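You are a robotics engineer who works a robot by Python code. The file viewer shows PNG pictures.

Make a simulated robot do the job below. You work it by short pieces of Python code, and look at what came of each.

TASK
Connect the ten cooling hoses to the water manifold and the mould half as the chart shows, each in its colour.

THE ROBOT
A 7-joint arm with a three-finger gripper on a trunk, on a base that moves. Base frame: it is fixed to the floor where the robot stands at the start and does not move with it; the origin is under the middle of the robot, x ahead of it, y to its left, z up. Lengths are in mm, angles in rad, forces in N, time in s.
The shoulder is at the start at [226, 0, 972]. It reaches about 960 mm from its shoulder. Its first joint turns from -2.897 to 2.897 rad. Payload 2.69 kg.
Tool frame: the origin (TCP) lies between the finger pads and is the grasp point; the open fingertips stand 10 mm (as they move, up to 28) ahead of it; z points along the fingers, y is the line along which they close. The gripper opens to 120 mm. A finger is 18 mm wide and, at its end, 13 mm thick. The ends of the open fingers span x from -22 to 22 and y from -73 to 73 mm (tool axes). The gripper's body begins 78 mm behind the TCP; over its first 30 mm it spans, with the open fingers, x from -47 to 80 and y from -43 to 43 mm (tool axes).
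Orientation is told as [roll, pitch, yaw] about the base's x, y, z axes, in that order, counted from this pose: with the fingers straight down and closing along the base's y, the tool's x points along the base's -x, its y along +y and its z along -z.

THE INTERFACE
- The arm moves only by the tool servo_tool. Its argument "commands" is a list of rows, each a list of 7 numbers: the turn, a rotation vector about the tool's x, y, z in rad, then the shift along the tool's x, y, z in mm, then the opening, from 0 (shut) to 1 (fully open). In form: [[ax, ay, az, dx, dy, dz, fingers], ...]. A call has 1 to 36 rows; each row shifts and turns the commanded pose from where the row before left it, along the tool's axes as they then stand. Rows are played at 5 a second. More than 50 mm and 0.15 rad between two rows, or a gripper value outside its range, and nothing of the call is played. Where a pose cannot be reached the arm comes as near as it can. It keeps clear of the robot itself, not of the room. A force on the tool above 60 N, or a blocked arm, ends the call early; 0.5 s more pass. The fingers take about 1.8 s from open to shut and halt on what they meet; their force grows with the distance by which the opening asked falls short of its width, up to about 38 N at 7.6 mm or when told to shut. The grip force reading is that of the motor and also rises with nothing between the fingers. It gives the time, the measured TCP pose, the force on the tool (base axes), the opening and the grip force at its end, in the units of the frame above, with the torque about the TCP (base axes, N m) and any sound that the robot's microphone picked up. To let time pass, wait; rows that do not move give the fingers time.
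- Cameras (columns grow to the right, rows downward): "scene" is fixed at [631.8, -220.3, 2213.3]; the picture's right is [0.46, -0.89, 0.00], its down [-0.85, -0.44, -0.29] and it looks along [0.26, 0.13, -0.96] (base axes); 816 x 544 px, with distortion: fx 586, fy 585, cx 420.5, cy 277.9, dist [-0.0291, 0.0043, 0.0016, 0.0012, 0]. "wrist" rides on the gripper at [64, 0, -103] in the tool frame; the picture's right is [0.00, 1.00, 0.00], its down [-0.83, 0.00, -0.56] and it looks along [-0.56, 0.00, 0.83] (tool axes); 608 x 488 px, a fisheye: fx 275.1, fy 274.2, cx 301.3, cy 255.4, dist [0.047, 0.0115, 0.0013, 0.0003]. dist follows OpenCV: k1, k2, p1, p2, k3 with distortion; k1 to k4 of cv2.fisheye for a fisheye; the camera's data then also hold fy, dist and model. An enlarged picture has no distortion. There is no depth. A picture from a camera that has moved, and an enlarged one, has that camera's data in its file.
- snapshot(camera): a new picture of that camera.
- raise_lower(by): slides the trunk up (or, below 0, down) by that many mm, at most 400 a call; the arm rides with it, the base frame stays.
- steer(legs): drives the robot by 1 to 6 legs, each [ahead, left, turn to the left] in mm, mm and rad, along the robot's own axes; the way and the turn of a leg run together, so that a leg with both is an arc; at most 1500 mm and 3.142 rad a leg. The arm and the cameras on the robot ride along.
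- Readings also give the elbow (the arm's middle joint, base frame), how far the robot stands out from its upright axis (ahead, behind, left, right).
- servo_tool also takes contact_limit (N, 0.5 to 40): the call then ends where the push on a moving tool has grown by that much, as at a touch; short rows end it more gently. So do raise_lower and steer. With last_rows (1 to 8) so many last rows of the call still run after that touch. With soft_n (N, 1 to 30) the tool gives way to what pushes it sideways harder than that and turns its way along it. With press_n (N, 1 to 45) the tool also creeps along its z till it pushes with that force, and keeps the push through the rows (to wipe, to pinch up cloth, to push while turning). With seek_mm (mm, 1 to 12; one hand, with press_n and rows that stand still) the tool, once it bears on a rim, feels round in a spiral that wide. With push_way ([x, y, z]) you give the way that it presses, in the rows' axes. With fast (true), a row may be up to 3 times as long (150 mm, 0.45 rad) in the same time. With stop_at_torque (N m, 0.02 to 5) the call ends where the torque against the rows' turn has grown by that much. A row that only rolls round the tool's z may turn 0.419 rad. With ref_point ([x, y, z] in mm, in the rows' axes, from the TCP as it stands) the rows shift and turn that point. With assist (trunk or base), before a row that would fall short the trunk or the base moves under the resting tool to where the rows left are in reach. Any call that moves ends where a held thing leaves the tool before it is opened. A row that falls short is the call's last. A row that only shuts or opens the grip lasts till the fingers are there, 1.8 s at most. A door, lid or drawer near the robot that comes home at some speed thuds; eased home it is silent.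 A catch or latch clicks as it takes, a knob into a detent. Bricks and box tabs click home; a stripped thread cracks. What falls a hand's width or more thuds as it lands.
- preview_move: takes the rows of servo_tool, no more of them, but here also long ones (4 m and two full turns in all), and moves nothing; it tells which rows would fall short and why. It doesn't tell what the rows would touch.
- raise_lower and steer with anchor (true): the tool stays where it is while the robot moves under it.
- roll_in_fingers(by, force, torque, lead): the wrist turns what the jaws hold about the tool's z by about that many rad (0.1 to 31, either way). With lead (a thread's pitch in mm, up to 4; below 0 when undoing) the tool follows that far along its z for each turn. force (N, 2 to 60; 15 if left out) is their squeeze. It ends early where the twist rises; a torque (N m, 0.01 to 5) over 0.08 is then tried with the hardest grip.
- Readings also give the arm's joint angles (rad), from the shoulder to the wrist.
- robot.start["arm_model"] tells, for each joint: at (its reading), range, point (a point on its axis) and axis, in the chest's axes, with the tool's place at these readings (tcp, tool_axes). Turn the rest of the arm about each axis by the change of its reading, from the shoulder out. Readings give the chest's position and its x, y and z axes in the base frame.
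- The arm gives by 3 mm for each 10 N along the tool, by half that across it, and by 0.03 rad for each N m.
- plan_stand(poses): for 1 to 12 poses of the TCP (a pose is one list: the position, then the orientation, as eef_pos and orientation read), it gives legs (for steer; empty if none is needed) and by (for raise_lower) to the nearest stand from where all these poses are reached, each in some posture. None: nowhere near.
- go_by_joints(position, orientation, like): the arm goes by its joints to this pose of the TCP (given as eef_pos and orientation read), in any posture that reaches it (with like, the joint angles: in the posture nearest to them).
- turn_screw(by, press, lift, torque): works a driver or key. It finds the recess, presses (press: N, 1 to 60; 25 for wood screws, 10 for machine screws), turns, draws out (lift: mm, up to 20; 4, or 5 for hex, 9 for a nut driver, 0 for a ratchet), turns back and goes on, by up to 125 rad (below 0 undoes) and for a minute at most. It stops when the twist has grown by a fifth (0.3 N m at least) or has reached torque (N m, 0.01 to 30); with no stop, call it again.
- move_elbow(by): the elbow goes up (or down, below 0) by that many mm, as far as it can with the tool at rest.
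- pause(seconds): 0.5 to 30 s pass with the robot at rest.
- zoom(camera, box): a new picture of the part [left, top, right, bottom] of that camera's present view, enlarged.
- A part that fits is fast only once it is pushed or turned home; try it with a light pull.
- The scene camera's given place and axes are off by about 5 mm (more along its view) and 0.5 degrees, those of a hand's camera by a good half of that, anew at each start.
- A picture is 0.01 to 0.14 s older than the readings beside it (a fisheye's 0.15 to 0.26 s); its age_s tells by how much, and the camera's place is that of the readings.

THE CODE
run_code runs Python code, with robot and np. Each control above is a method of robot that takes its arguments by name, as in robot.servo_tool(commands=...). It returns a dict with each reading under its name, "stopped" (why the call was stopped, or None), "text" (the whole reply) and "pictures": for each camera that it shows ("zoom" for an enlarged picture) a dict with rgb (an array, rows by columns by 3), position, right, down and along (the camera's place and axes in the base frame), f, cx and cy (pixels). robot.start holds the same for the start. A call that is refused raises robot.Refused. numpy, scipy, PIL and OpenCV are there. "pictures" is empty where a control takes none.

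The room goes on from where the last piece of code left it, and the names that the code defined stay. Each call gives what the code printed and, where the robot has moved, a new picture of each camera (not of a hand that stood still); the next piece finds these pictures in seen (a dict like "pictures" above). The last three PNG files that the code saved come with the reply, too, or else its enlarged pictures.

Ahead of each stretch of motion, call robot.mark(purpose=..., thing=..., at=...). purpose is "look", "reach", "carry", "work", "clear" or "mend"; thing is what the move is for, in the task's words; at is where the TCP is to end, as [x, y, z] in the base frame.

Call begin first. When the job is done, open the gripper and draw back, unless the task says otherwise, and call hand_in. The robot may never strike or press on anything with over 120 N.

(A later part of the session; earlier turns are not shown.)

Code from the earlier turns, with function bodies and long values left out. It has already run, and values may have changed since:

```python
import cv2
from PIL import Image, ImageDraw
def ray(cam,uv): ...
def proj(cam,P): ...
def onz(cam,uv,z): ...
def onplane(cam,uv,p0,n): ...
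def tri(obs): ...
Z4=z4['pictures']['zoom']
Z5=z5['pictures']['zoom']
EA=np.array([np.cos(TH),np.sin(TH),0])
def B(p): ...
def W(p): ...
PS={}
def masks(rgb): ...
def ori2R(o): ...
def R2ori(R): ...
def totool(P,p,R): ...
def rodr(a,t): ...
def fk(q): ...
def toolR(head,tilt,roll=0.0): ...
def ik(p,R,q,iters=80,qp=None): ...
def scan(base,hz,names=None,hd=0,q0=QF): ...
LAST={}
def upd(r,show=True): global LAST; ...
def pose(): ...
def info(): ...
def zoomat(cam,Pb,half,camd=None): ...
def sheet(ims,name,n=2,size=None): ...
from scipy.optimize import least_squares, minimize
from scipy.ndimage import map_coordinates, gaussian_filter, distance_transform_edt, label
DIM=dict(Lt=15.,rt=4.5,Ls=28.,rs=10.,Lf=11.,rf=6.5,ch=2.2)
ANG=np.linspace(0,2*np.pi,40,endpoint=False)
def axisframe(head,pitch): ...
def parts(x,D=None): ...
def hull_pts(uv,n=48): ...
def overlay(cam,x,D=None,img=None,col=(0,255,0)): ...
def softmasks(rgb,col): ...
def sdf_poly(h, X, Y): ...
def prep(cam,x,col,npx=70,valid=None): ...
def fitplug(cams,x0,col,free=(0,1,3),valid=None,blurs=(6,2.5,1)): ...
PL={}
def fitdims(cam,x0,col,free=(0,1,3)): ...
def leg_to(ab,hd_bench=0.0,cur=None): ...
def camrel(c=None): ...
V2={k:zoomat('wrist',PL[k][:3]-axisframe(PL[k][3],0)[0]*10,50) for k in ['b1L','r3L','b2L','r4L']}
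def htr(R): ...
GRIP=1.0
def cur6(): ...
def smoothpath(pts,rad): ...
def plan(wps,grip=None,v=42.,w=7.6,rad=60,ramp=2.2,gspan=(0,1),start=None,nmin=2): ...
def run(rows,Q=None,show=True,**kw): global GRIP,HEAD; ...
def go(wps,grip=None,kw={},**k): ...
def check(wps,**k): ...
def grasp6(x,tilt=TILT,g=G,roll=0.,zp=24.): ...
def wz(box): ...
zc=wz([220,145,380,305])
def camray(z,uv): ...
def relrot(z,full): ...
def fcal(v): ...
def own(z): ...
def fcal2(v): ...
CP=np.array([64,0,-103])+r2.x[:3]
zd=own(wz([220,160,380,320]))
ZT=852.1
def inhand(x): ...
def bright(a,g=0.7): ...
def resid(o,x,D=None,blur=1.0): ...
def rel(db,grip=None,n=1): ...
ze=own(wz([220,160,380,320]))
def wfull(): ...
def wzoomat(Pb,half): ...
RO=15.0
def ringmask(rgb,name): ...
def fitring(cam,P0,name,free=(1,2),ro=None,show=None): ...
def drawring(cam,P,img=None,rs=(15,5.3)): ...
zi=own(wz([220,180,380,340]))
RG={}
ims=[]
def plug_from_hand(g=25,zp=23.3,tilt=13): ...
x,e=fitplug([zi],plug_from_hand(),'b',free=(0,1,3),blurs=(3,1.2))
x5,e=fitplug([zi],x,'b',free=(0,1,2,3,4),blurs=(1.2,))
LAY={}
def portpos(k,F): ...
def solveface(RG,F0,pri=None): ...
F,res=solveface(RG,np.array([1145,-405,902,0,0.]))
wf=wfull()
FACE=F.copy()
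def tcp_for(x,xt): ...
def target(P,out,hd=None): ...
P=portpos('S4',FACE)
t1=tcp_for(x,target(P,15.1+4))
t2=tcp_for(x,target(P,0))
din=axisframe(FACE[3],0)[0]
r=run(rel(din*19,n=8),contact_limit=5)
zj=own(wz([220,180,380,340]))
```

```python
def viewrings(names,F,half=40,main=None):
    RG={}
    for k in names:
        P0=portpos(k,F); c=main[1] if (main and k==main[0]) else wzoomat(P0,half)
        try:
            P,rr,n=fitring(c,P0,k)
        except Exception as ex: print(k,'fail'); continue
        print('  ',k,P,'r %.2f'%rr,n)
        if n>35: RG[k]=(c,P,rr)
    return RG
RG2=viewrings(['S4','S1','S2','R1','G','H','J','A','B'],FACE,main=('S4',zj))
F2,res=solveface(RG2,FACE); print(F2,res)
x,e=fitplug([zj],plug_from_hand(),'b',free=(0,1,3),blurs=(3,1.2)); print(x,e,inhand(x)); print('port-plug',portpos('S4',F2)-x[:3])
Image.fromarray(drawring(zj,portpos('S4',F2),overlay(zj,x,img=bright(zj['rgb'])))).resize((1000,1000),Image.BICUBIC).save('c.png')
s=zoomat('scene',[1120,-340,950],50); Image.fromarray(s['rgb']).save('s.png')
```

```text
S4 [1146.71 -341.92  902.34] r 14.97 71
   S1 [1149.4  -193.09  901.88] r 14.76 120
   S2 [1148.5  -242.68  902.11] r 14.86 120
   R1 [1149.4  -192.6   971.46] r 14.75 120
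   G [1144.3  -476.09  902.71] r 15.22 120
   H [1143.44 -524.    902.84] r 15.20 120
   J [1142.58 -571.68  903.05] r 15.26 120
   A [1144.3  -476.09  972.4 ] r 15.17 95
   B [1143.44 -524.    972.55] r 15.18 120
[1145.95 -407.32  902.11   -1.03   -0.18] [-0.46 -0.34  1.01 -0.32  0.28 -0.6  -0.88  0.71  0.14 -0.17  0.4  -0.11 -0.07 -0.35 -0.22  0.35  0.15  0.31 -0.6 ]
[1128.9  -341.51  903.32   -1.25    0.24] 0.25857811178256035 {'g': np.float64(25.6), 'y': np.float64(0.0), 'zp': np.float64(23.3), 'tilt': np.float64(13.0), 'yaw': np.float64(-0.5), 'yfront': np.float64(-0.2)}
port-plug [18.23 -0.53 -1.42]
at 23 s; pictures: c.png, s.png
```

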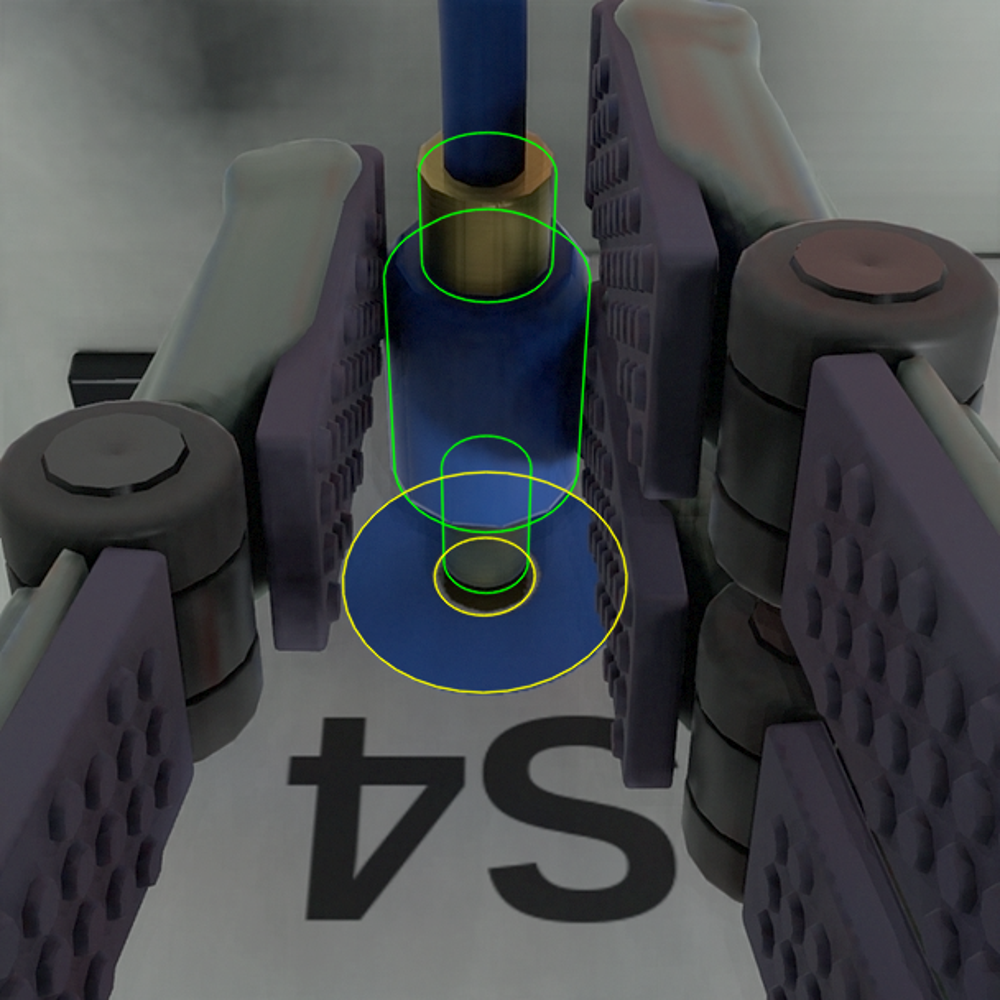

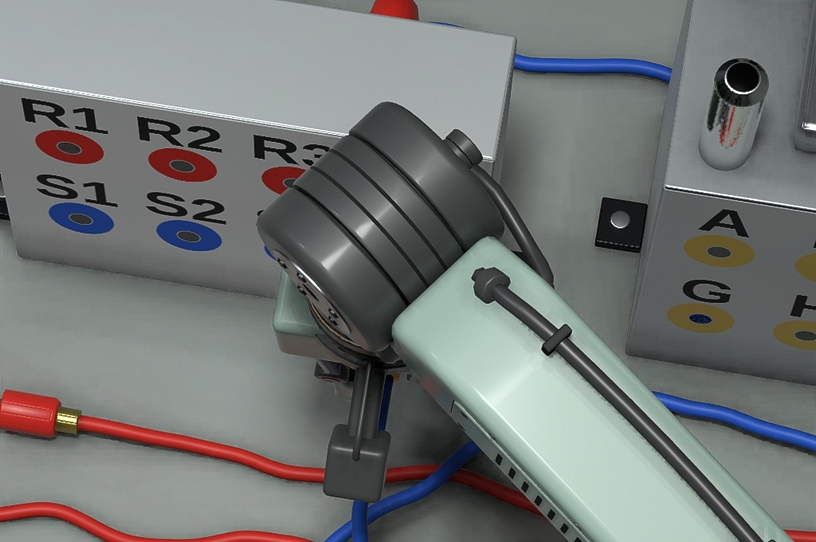

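```python
r=upd(robot.pause(seconds=0.5)); print(r['torque'])
pb,Rb_=pose()
way=(Rb_.T@din).tolist()
r=run([[0,0,0,0,0,0,0.0]]*5,press_n=20,seek_mm=3,push_way=way)
print(r['text']); print('moved',pose()[0]-pb)
zk=own(wz([220,180,380,340])); Image.fromarray(bright(zk['rgb'])).resize((900,900),Image.BICUBIC).save('c.png')
```

```text
t 23.2 p [1098.  -340.9  925.9] head -0.8 tilt 13.3 roll 0.2 F [-0.5 -0.  -0.4] w 18.8 gf 37.8 stop None
   >> ['mean force: [-0.62, -0.02, 0.14]']
[-0.01, 0.0, 0.01]
t 27.5 p [1115.5 -340.6  928.6] head -0.6 tilt 9.6 roll 0.2 F [-4.9 -0.1  0.2] w 18.8 gf 38.2 stop stopped in row 5: it sank and bears again, or is held from two sides; the commanded pose is now the measured one
   >> ['mean force: [-6.6, -2.2, 1.87]', "joints allow a turn about the tool's z of: [2.094, -3.84]", 'the tool went since the first touch: [14.9, 4.7, 1.6]', 'heard: snap', 'stopped in row 5: it sank and bears again, or is held from two sides; the commanded pose is now the measured one']
time_s: 27.5
eef_pos: [1166.3, 11.0, 928.6]
orientation: [0.004, -0.168, 0.296]
wrist_force: [-4.6, -1.6, 0.2]
mean force: [-6.6, -2.2, 1.87]
torque: [0.02, 0.06, -0.01]
gripper_width: 18.8
grasp_force: 38.2
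joint angles: [0.635, 1.71, -1.386, 1.468, 1.566, -1.655, 0.848]
elbow: [958.0, -310.4, 1085.1]
joints allow a turn about the tool's z of: [2.094, -3.84]
the tool went since the first touch: [14.9, 4.7, 1.6]
trunk travel left (down, up): [-607.0, 6.0]
robot x, y, heading: [396.1, -295.9, 0.301]
stands out: [860.0, 306.0, 306.0, 306.0]
chest position: [512.3, -257.7, 1029.2]
chest axes: [[0.9542, 0.2992, 0.0004], [-0.2992, 0.9542, 0.0001], [-0.0004, -0.0002, 1.0]]
heard: snap
stopped in row 5: it sank and bears again, or is held from two sides; the commanded pose is now the measured one
moved [17.49  0.25  2.7 ]
at 28 s; pictures: scene, wrist, c.png
```

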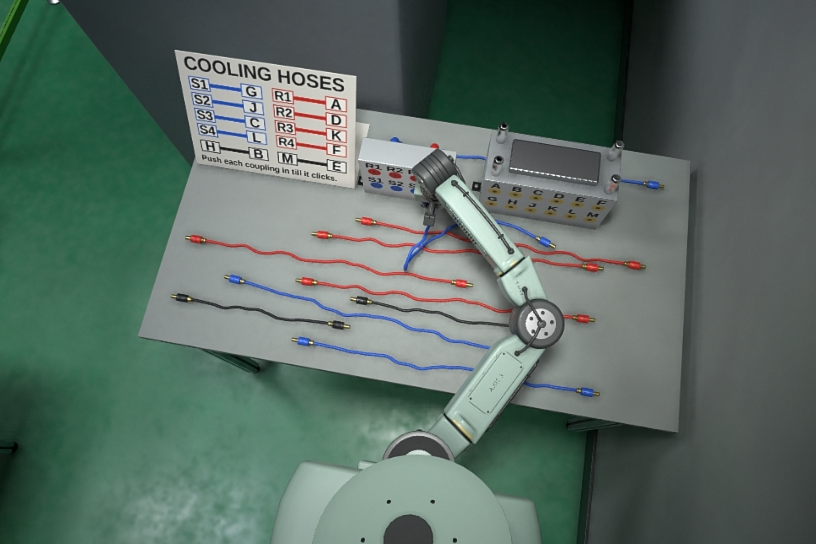

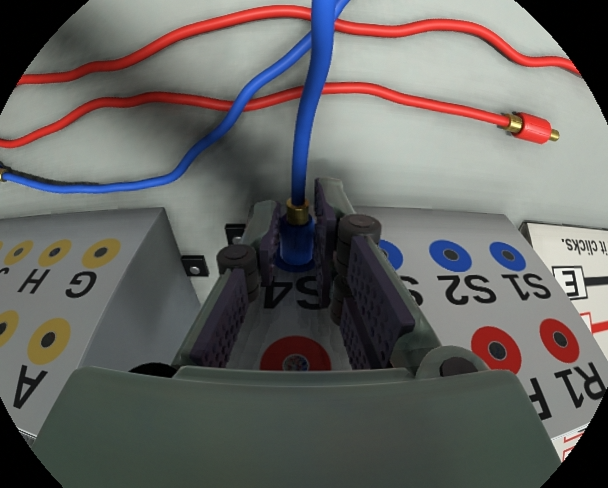

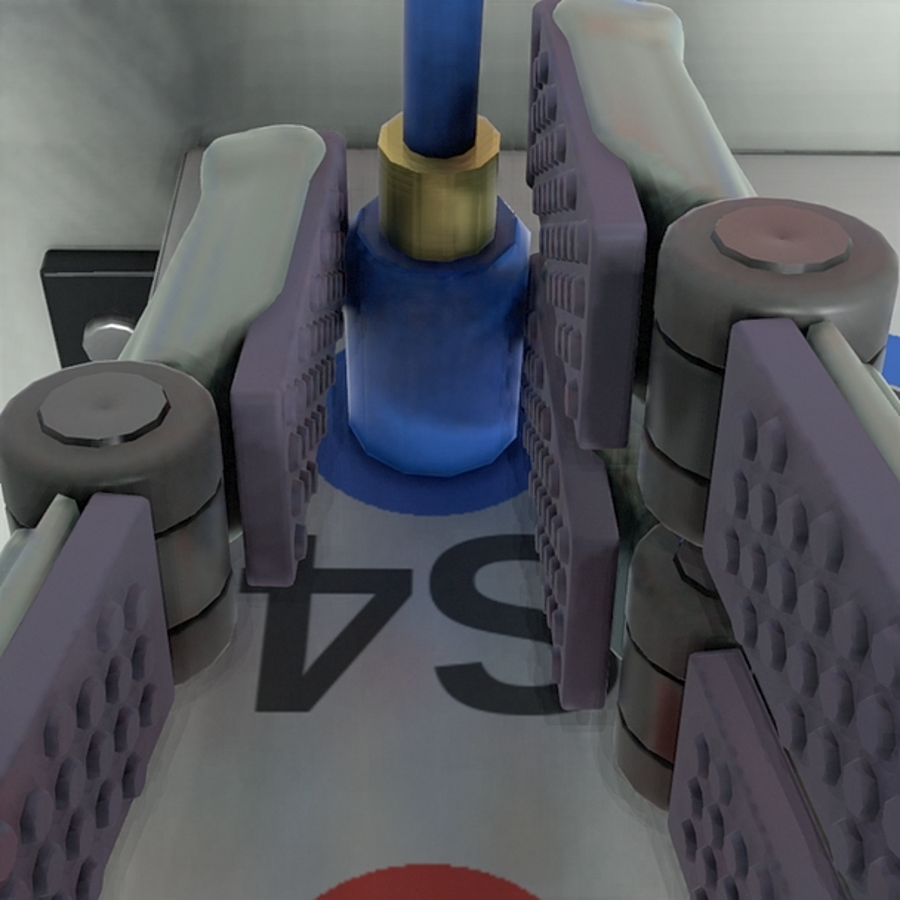

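```python
RG3=viewrings(['S1','S2','R1','R2','G','H','J','A','B'],FACE)
F3,res=solveface(RG3,FACE); print(F3,res); print(portpos('S4',F3))
x0=plug_from_hand(25,23.5,9.6); print('from hand',x0)
x,e=fitplug([zk],x0,'b',free=(0,1,3),blurs=(1.5,)); print(x,e,inhand(x))
Image.fromarray(drawring(zk,portpos('S4',F3),overlay(zk,x0,img=bright(zk['rgb'])))).resize((1000,1000),Image.BICUBIC).save('c.png')
robot.mark(purpose='work',thing='light pull on the blue coupling in S4',at=LAST['eef_pos'])
pb=pose()[0]
r=run(rel(-din*2.2,n=2)+rel([0,0,0],n=2)); print('moved',pose()[0]-pb)
```

```text
S1 [1149.4  -193.06  901.16] r 14.66 118
   S2 [1148.5  -242.48  901.25] r 14.80 120
   R1 [1149.4  -192.6   970.59] r 14.65 120
   R2 [1148.5  -242.2   970.75] r 14.84 80
   G [1144.3  -476.    901.39] r 15.30 120
   H [1143.44 -524.21  901.36] r 15.31 120
   J [1142.58 -572.26  901.44] r 15.39 120
   A [1144.3  -476.05  971.16] r 15.27 118
   B [1143.44 -524.29  971.52] r 15.45 70
[1145.71 -406.85  901.08   -1.16   -0.19] [ 1.16 -0.38  0.8  -0.5  -0.75  0.37 -0.34  0.07  0.07 -0.25 -0.01 -0.02 -1.04 -0.15 -0.96  1.14  1.38 -0.69 -0.65]
[1147.03 -341.57  900.86]
from hand [1144.44 -340.78  905.44   -0.52    0.03]
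[1145.01 -341.47  905.44   -2.15    0.03] 0.1714387659593058 {'g': np.float64(25.6), 'y': np.float64(0.0), 'zp': np.float64(23.5), 'tilt': np.float64(9.6), 'yaw': np.float64(-1.6), 'yfront': np.float64(-0.7)}
t 28.4 p [1115.4 -340.6  928.4] head -0.6 tilt 10.0 roll 0.1 F [ 3.1  0.6 -0.8] w 18.8 gf 37.4 stop None
   >> ['mean force: [2.13, 1.28, -0.01]', "joints allow a turn about the tool's z of: [2.094, -3.84]"]
moved [-0.1   0.03 -0.2 ]
at 28 s; pictures: scene, wrist, c.png
```

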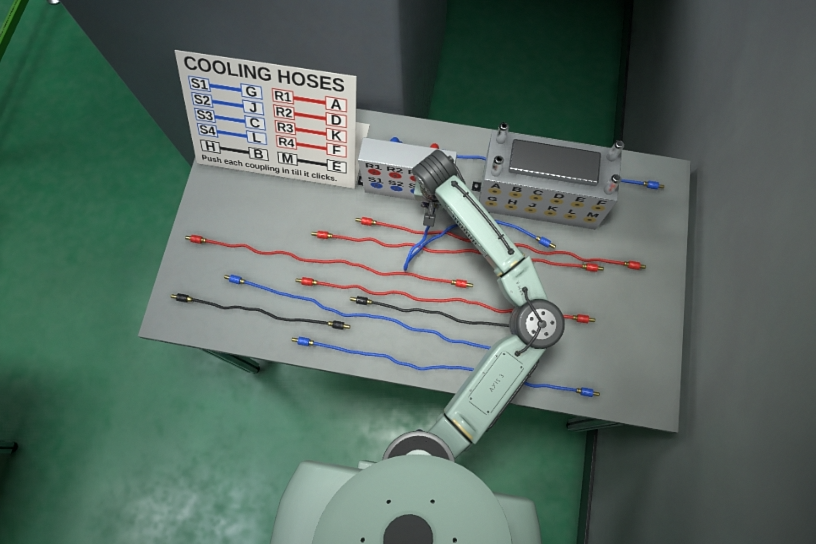

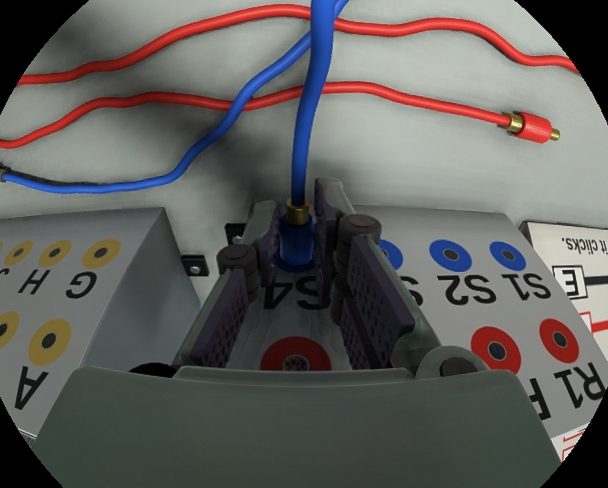

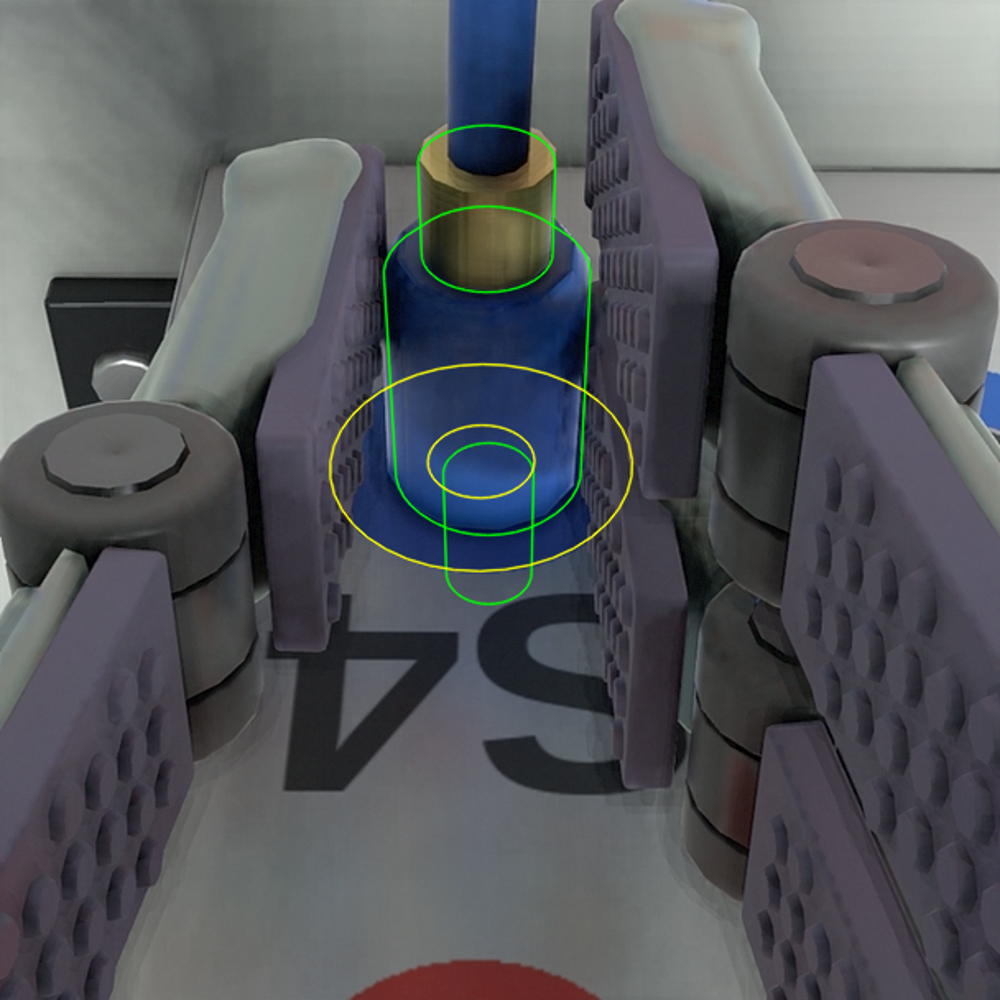

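```python
def repix(RG): return {k:(c,proj(c,W(P)),rr) for k,(c,P,rr) in RG.items()}
RP=[repix(R_) for R_ in (RG,RG2,RG3)]
CP=CP+np.array([2.25,0,-3.9])
DIM.update(Lt=15.5,rt=4.48,Ls=26.4,rs=9.12,Lf=9.1,rf=5.75,ch=2.0)
for rp in RP:
    rg={}
    for k,(c,uv,rr) in rp.items():
        c=own(c); rg[k]=(c,B(onplane(c,uv,W([1144,0,0]),EA)),rr)
    Fn,res=solveface(rg,FACE); print(Fn,portpos('S4',Fn))
for c in (zc,zd,ze): 
    x,e=fitplug([own(c)],[1073.5,61,861,92.7,0],'b',free=(0,1,2,3),blurs=(2,1.2)); print(x,e)
r=run(rel(-din*1.2,n=1)+rel([0,0,0],n=2)); print('moved',pose()[0]-pb)
s=zoomat('scene',[1075,-612,865],24,camd=seen['scene']); x,e=fitplug([s],[1080,-635,865,-105,0],'b'); print('b1R scene',x,e); XS=x
Image.fromarray(overlay(s,x)).save('s.png')
s2=robot.zoom(camera='scene',box=[340,170,580,330]); Image.fromarray(s2['pictures']['zoom']['rgb']).save('s2.png')
```

```text
[1142.47 -405.2   904.84   -1.03    0.02] [1143.64 -339.91  904.86]
[1142.87 -407.29  905.39   -1.03   -0.18] [1144.05 -342.    905.19]
[1142.83 -406.84  904.55   -1.16   -0.19] [1144.16 -341.55  904.33]
[1073.61   61.29  860.28   92.75    0.  ] 0.021682250900016017
[1073.62   60.16  862.33   92.73    0.  ] 0.05943814221280112
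[1074.47   57.81  863.15   92.8     0.  ] 0.06571704968295548
t 29.1 p [1115.3 -340.6  928.3] head -0.7 tilt 10.3 roll 0.3 F [ 5.5  1.1 -0.4] w 18.8 gf 38.0 stop None
   >> ['mean force: [4.72, 2.87, 0.33]', "joints allow a turn about the tool's z of: [2.094, -3.84]"]
moved [-0.22 -0.04 -0.3 ]
b1R scene [1077.09 -626.54  865.   -109.03    0.  ] 0.04475658143856817
at 29 s; pictures: scene, wrist, s.png, s2.png
```

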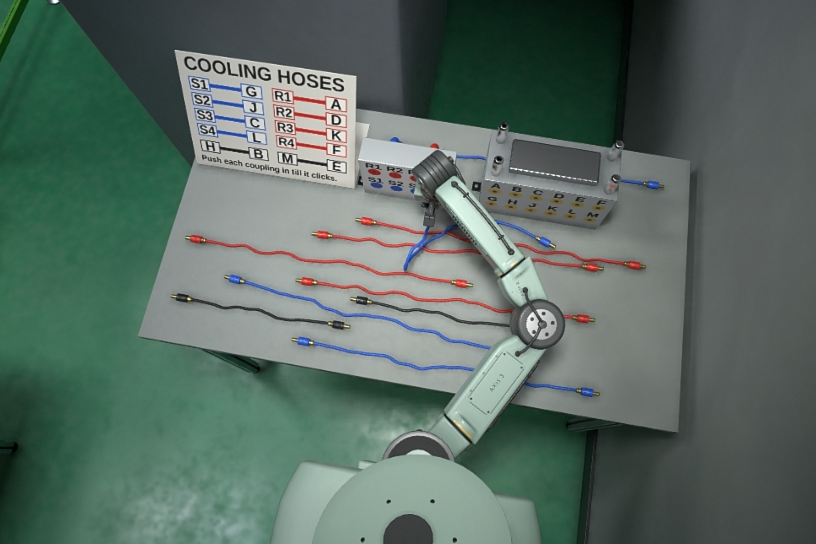

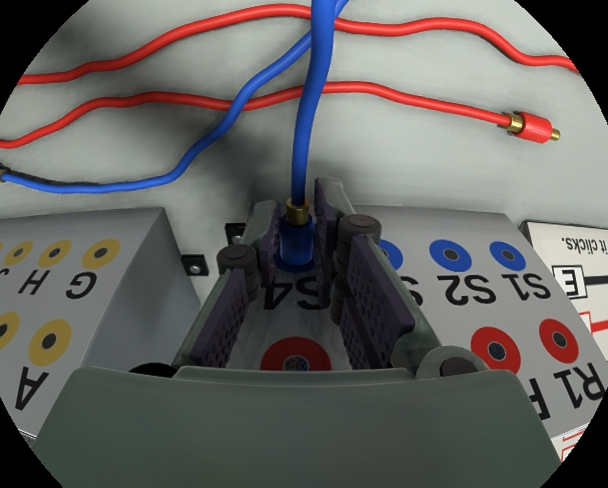

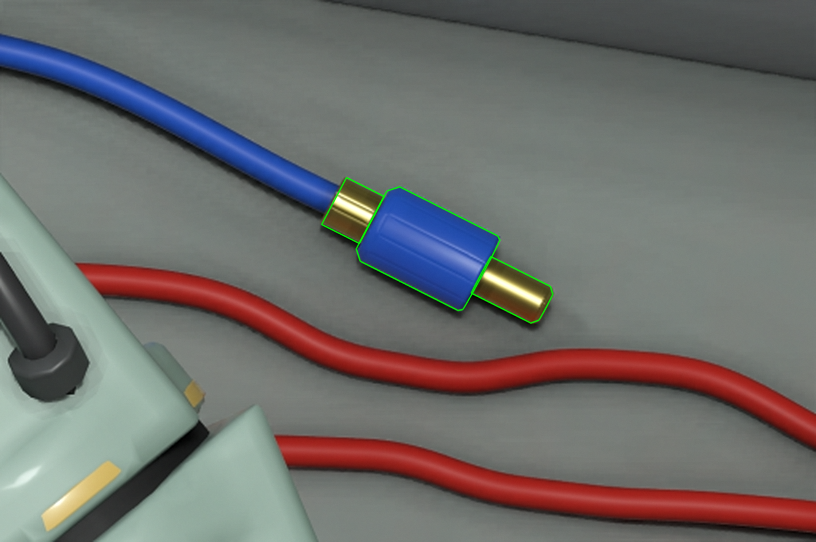

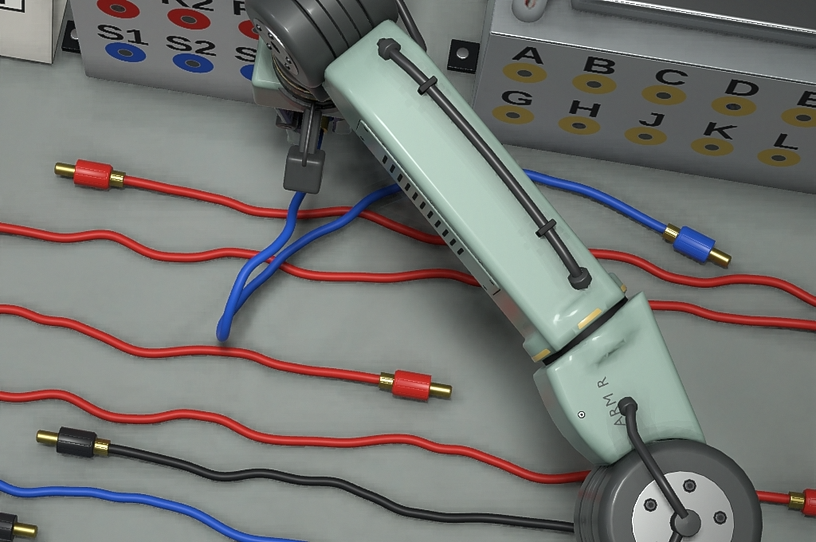

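```python
FACE=np.array([1142.7,-406.4,904.9,-1.07,-0.1]); ZA=861.6; ZT=852.6
src=[(1062.5,65.8),(1141,-334.4),(1141,-185.1),(1140.7,-468.8),(1140.7,-612.4)]
dst=[(1073.8,60.3),portpos('S4',FACE)[:2],portpos('S1',FACE)[:2],portpos('G',FACE)[:2],portpos('K',FACE)[:2]]
c=wzoomat(PL['r1L'][:3]+[7,-15,-3],40); x,e=fitplug([c],PL['r1L']+[7,-6,-3.4,-1,0],'r'); print('r1L',x,e); src.append((1059.7,-161)); dst.append(x[:2])
for k in ['r3L','b2L']:
    x,e=fitplug([own(V2[k])],PL[k]+[12,-5,-3.4,-1,0],k[0]); print(k,x); src.append(PL[k][:2]-[0,0.9]); dst.append(x[:2])
def rigid(src,dst):
    s=np.array(src,float);d=np.array(dst,float); sm=s.mean(0);dm=d.mean(0); a=s-sm;b=d-dm
    th=np.arctan2((a[:,0]*b[:,1]-a[:,1]*b[:,0]).sum(),(a*b).sum()); R=np.array([[np.cos(th),-np.sin(th)],[np.sin(th),np.cos(th)]])
    return th,R,dm-R@sm,(b-a@R.T)
S2th,S2R,S2t,res=rigid(src,dst); print(np.degrees(S2th),res.T)
def s2r(x): x=np.array(x,float); return np.r_[S2R@x[:2]+S2t,x[2]-865+ZA,x[3]+np.degrees(S2th),x[4]]
def r2s(p): p=np.array(p,float); return np.r_[S2R.T@(p[:2]-S2t),p[2]+865-ZA]
TILT=12.; G=25.3
def grasp6(x,tilt=None,g=None,roll=0.,up=0.3):
    tilt=TILT if tilt is None else tilt; g=G if g is None else g
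    d=axisframe(x[3],0)[0]; R=toolR(x[3],tilt,roll); t=np.radians(tilt)
    low=-min((R@np.array(c))[2] for c in [(22,14,27.3),(22,27,27.3),(9,-14,27.3),(9,-27,27.3),(-22,14,27.3),(-22,27,27.3)])
    zp=(low-9.0+up)/(-R[2,2])
    return np.r_[np.array(x[:3])-axisframe(x[3],x[4])[0]*g-R[:,2]*zp,x[3],tilt,roll]
def release(name,w=30,up=55,back=8):
    c=cur6(); d=axisframe(c[3],0)[0]; t=c+np.r_[-d*back+[0,0,up],0,0,0]
    robot.mark(purpose='clear',thing=name,at=W(t[:3]).tolist())
    global GRIP
    GRIP=w/120
    rows,Q=plan([t],v=30,ramp=1.2)
    return run([[0,0,0,0,0,0,GRIP]]+rows,np.r_[Q[:1],Q])
XP=s2r(XS); g6=grasp6(XP,roll=6); print(XP,g6)
release('blue coupling in S4')
robot.mark(purpose='reach',thing='blue cooling hose, other coupling',at=W(g6[:3]).tolist())
c=cur6(); pre=g6+[-4,0,45,0,0,0]
go([[1050,-420,1010,-35,12,2],[1055,pre[1]+15,985,-100,12,6],pre],grip=28/120,rad=70); info()
```

```text
r1L [1067.33 -168.86  861.6    88.19    0.  ] 0.03114411065737018
r3L [955.89 237.21 861.6   88.99   0.  ]
b2L [871.87 116.91 861.6   83.84   0.  ]
-1.0272103810044826 [[ 0.49 -0.7  -0.58 -0.5  -0.62  0.89  0.01  1.01]
 [ 1.06  1.19  1.59  1.09  0.69 -1.39 -2.48 -1.74]]
[1075.49 -633.25  861.6  -110.06    0.  ] [1083.59 -604.14  884.14 -110.06   12.      6.  ]
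t 31.4 p [1104.5 -341.   984.4] head -0.5 tilt 9.6 roll 0.2 F [ 0.2  0.6 -0.5] w 29.4 gf 0.0 stop None
   >> ["joints allow a turn about the tool's z of: [2.094, -3.84]"]
t 35.2 p [1079.1 -603.9  929. ] head -111.5 tilt 12.3 roll 5.8 F [ 0.2 -0.2  0. ] w 28.4 gf 0.0 stop None
   >> ["joints allow a turn about the tool's z of: [0.698, -5.236]"]
q [0.972, 1.77, -1.47, 1.405, 1.525, -1.782, 2.349] elbow [ 740. -674. 1104.] trunk [-607.0, 6.0] base [395.9, -296.0, 0.301] chest [ 412. -401. 1031.]
at 35 s; pictures: scene, wrist, 105_zoom.png
```

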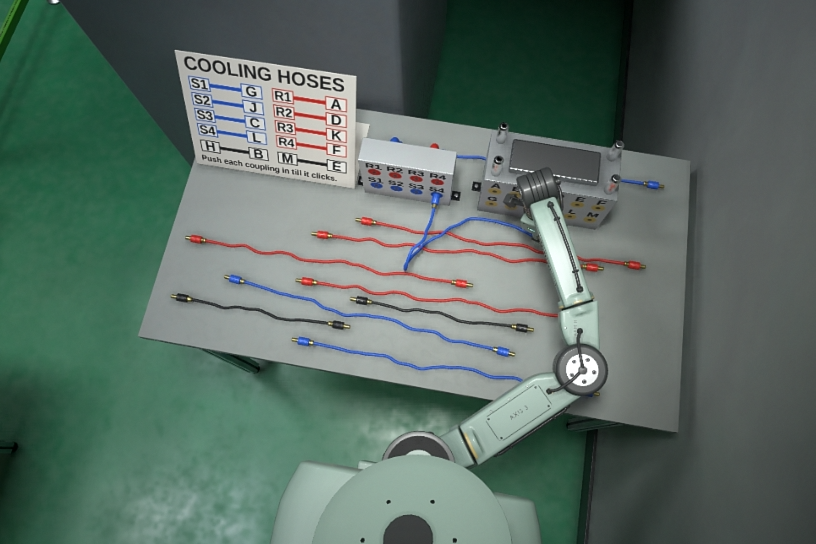

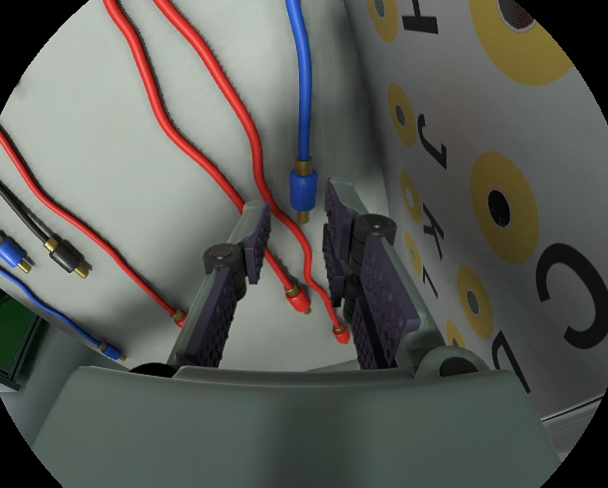

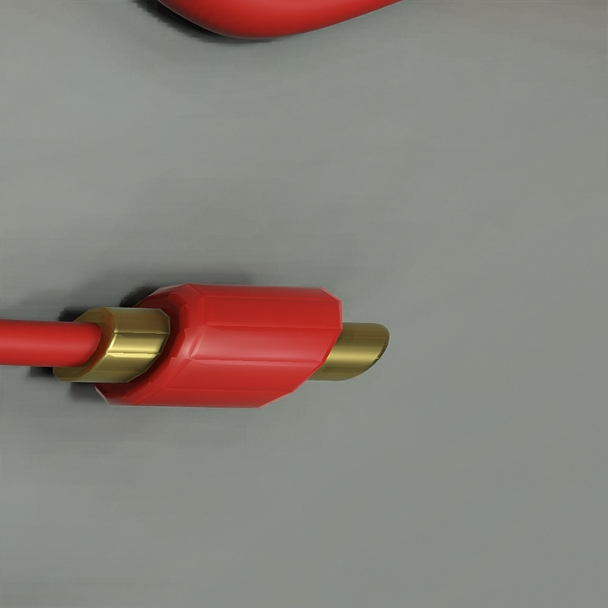

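```python
def footprint(cam,g6,w,img):
    R=toolR(*g6[3:]); 
    for x0,x1,s in [(-9,9,-1),(4,22,1),(-22,-4,1)]:
        P=np.array([[x0,s*w/2,27.3],[x1,s*w/2,27.3],[x1,s*(w/2+13),27.3],[x0,s*(w/2+13),27.3]])@R.T+g6[:3]
        cv2.polylines(img,[np.round(proj(cam,W(P))*16).astype(np.int32)],True,(255,0,255),1,cv2.LINE_AA,4)
    return img
def look(x0,col,w=28,roll=0,tilt=None,free=(0,1,3),half=70,save=True,blurs=(7,3,1.2)):
    c=wzoomat(np.array(x0[:3])-axisframe(x0[3],0)[0]*15,half)
    x,e=fitplug([c],x0,col,free=free,blurs=blurs); xf,ef=fitplug([c],x,col,free=(0,1,2,3,4),blurs=(1.2,))
    print('plug',x,'%.3f'%e,'| all free',xf,'%.3f'%ef,'| vs guess',x-x0)
    g6=grasp6(x,roll=roll,tilt=tilt)
    if save: Image.fromarray(footprint(c,g6,w,overlay(c,x,img=bright(c['rgb'])))).resize((900,900),Image.BICUBIC).save('c.png')
    return x,g6,c
XP,g6,c=look(XP,'b',roll=6); print(g6)
```

```text
plug [1079.84 -632.23  861.6  -109.42    0.  ] 0.047 | all free [1079.37 -634.65  858.32 -109.53    1.4 ] 0.043 | vs guess [4.35 1.02 0.   0.64 0.  ]
[1087.62 -603.04  884.14 -109.42   12.      6.  ]
at 35 s; pictures: c.png
```

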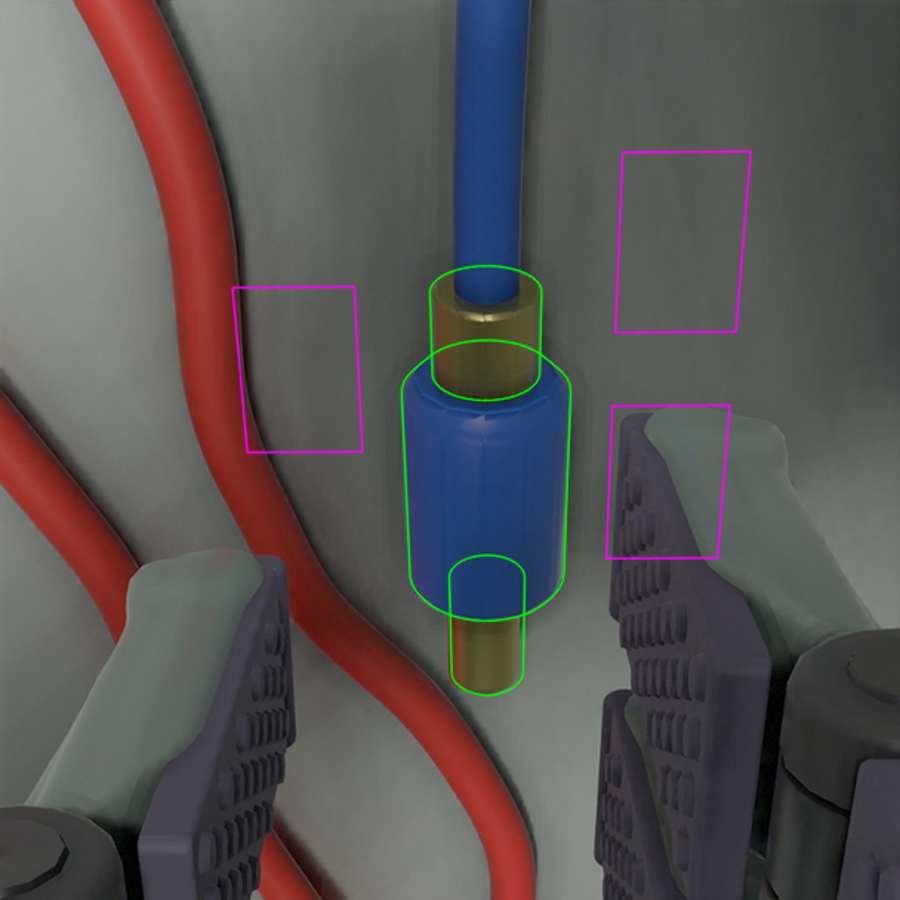

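```python
r=go([g6+[0,0,22,0,0,0],g6+[0,0,-0.5,0,0,0]],v=5,ramp=1,rad=15,kw=dict(contact_limit=4))
print(r['torque'])
c=own(wz([220,160,380,320]))
x,e=fitplug([c],XP,'b',blurs=(3,1.2)); print(x,e,inhand(x))
xf,e=fitplug([c],x,'b',free=(0,1,2,3),blurs=(1.2,)); print(xf,e,inhand(xf))
Image.fromarray(overlay(c,x,img=bright(c['rgb']))).resize((900,900),Image.BICUBIC).save('c.png')
```

```text
t 37.8 p [1089.1 -602.2  883.6] head -110.5 tilt 11.5 roll 6.2 F [-0.   0.2  0.5] w 28.4 gf 0.1 stop None
   >> ["joints allow a turn about the tool's z of: [0.698, -5.236]"]
[0.02, 0.0, 0.02]
[1080.96 -629.76  861.6  -108.9     0.  ] 0.09815443423512143 {'g': np.float64(24.2), 'y': np.float64(-1.2), 'zp': np.float64(22.5), 'tilt': np.float64(11.6), 'yaw': np.float64(0.3), 'yfront': np.float64(-1.1)}
[1080.23 -632.79  858.25 -108.85    0.  ] 0.09214001111938672 {'g': np.float64(26.6), 'y': np.float64(-1.3), 'zp': np.float64(25.9), 'tilt': np.float64(11.6), 'yaw': np.float64(0.3), 'yfront': np.float64(-1.1)}
at 38 s; pictures: scene, wrist, c.png
```

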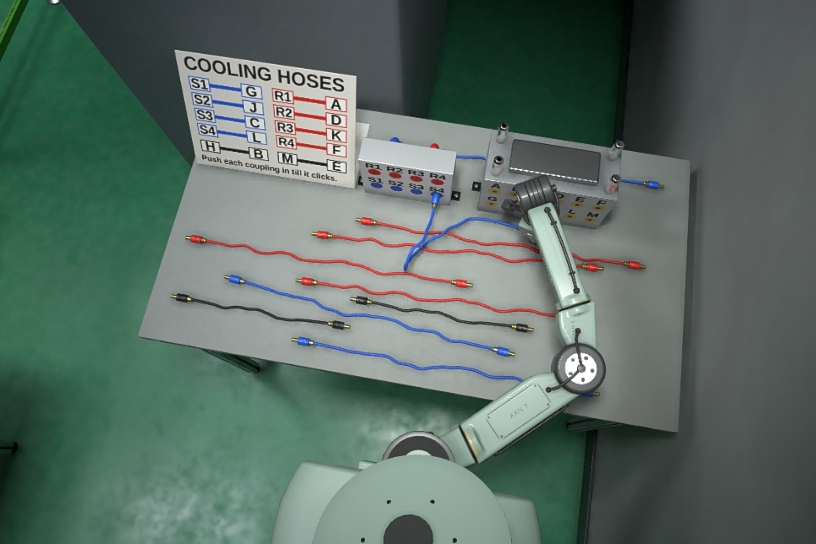

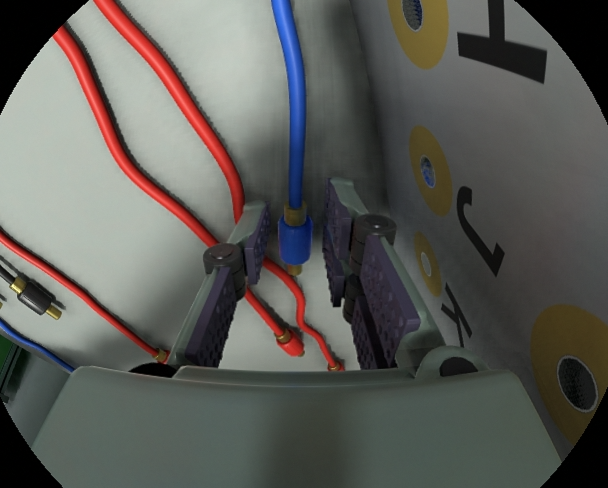

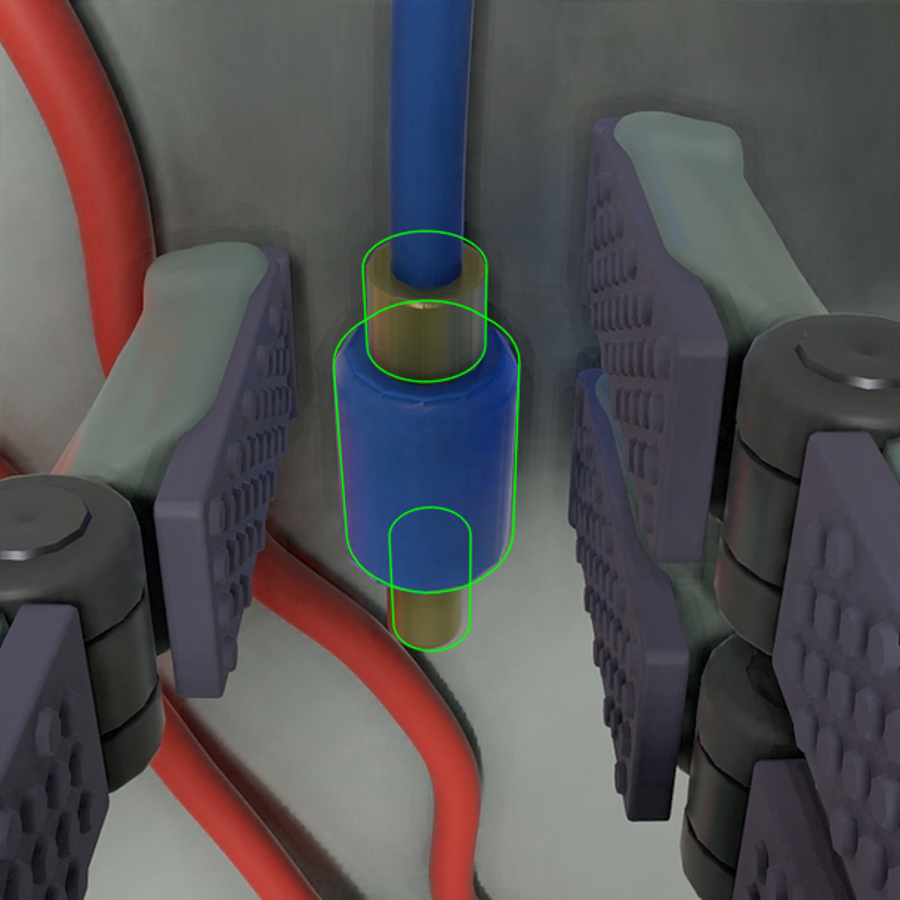

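```python
r=run(rel([-0.6,0.2,-5],n=4),contact_limit=2)
c=own(wz([220,160,380,320]))
x,e=fitplug([c],np.r_[XP[:2],pose()[0][2]-22.3,XP[3:]],'b',blurs=(3,1.2)); print(x,e,inhand(x))
xf,e=fitplug([c],x,'b',free=(0,1,2,3),blurs=(1.2,)); print(xf,e,inhand(xf))
```

```text
t 39.1 p [1089.2 -603.2  882.1] head -110.5 tilt 11.4 roll 6.2 F [-1.1  0.1  0.8] w 28.4 gf 0.0 stop stopped in row 4: the force on the tool changed by as much as was asked; the commanded pose now lies on the row's line, as far along as the tool got
   >> ["joints allow a turn about the tool's z of: [0.698, -5.236]", "stopped in row 4: the force on the tool changed by as much as was asked; the commanded pose now lies on the row's line, as far along as the tool got"]
[1080.48 -633.95  859.8  -108.94    0.  ] 0.09732589846679786 {'g': np.float64(27.4), 'y': np.float64(-0.7), 'zp': np.float64(22.8), 'tilt': np.float64(11.5), 'yaw': np.float64(0.3), 'yfront': np.float64(-0.6)}
[1080.54 -633.69  860.09 -108.95    0.  ] 0.09678346906633638 {'g': np.float64(27.2), 'y': np.float64(-0.7), 'zp': np.float64(22.5), 'tilt': np.float64(11.5), 'yaw': np.float64(0.2), 'yfront': np.float64(-0.6)}
at 39 s; pictures: scene, wrist, 114_zoom.png
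```

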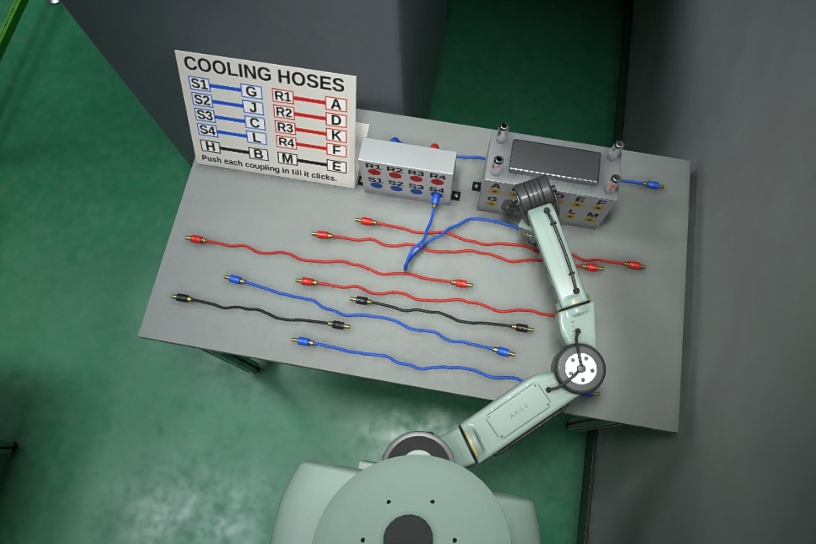

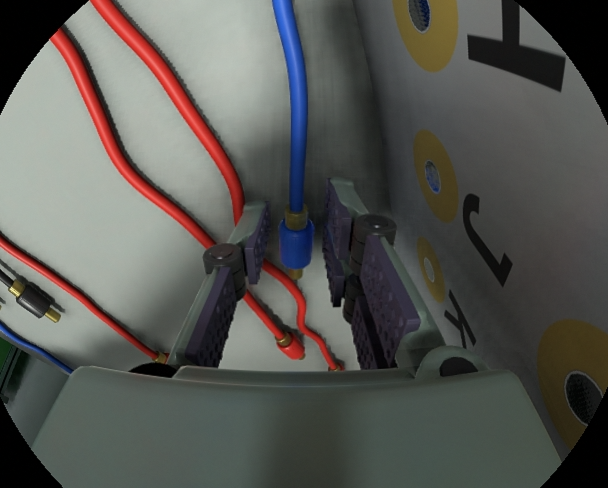

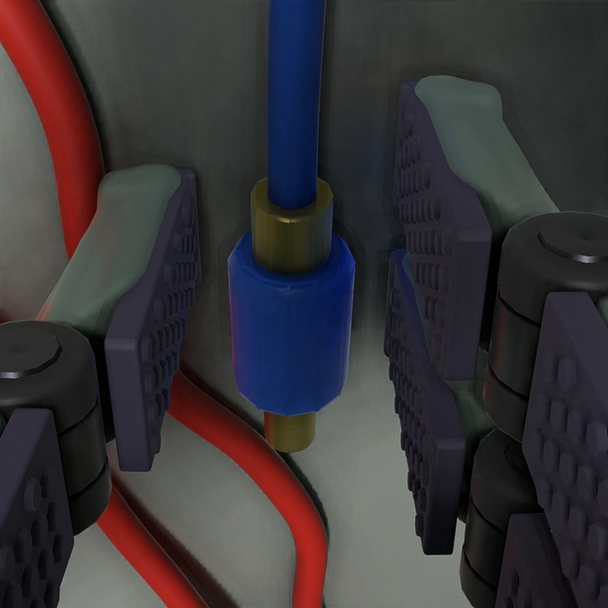

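```python
def close(x,g=None,up=0.4):
    h=inhand(x); g=G if g is None else g; p,R=pose()
    d=axisframe(x[3],0)[0]*(h['g']-g)+R[:,1]*h['y']+[0,0,up]
    return run(rel(d,grip=(GRIP*120-4)/120)+rel([0,0,0],grip=0.0))
close(x)
def hand_tcp(P,out,g=G,zp=22.8,tilt=None):
    tilt=TILT if tilt is None else tilt
    R=toolR(FACE[3],tilt); d=axisframe(FACE[3],0)[0]
    return np.r_[np.array(P)-d*(out+g)-R[:,2]*zp,FACE[3],tilt,0]
def carry_mark(what,port): robot.mark(purpose='carry',thing='%s to port %s'%(what,port),at=W(hand_tcp(portpos(port,FACE),0)[:3]).tolist())
carry_mark('blue cooling hose','L')
c=cur6(); t=hand_tcp(portpos('L',FACE),15.5+18,tilt=11.5)
go([[c[0]-15,c[1]-5,945,c[3]+3,11.5,5],[950,-680,1000,-50,11.5,0],[1005,t[1],950,-3,11.5,0],t],rad=70); info()
```

```text
t 40.0 p [1087.  -604.3  882. ] head -110.6 tilt 11.4 roll 6.2 F [ 0.5 -0.2 -0.7] w 19.0 gf 35.1 stop None
   >> ["joints allow a turn about the tool's z of: [0.698, -5.236]"]
t 44.0 p [1074.6 -666.1  929.5] head -1.0 tilt 11.6 roll -0.3 F [-0.4  0.3  0.6] w 19.0 gf 37.7 stop None
   >> ["joints allow a turn about the tool's z of: [2.793, -3.142]"]
q [1.178, 1.686, -1.358, 1.412, 1.595, -1.604, 0.265] elbow [ 681. -716. 1079.] trunk [-605.0, 8.0] base [395.9, -296.0, 0.301] chest [ 411. -400. 1026.]
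at 44 s; pictures: scene, wrist
```

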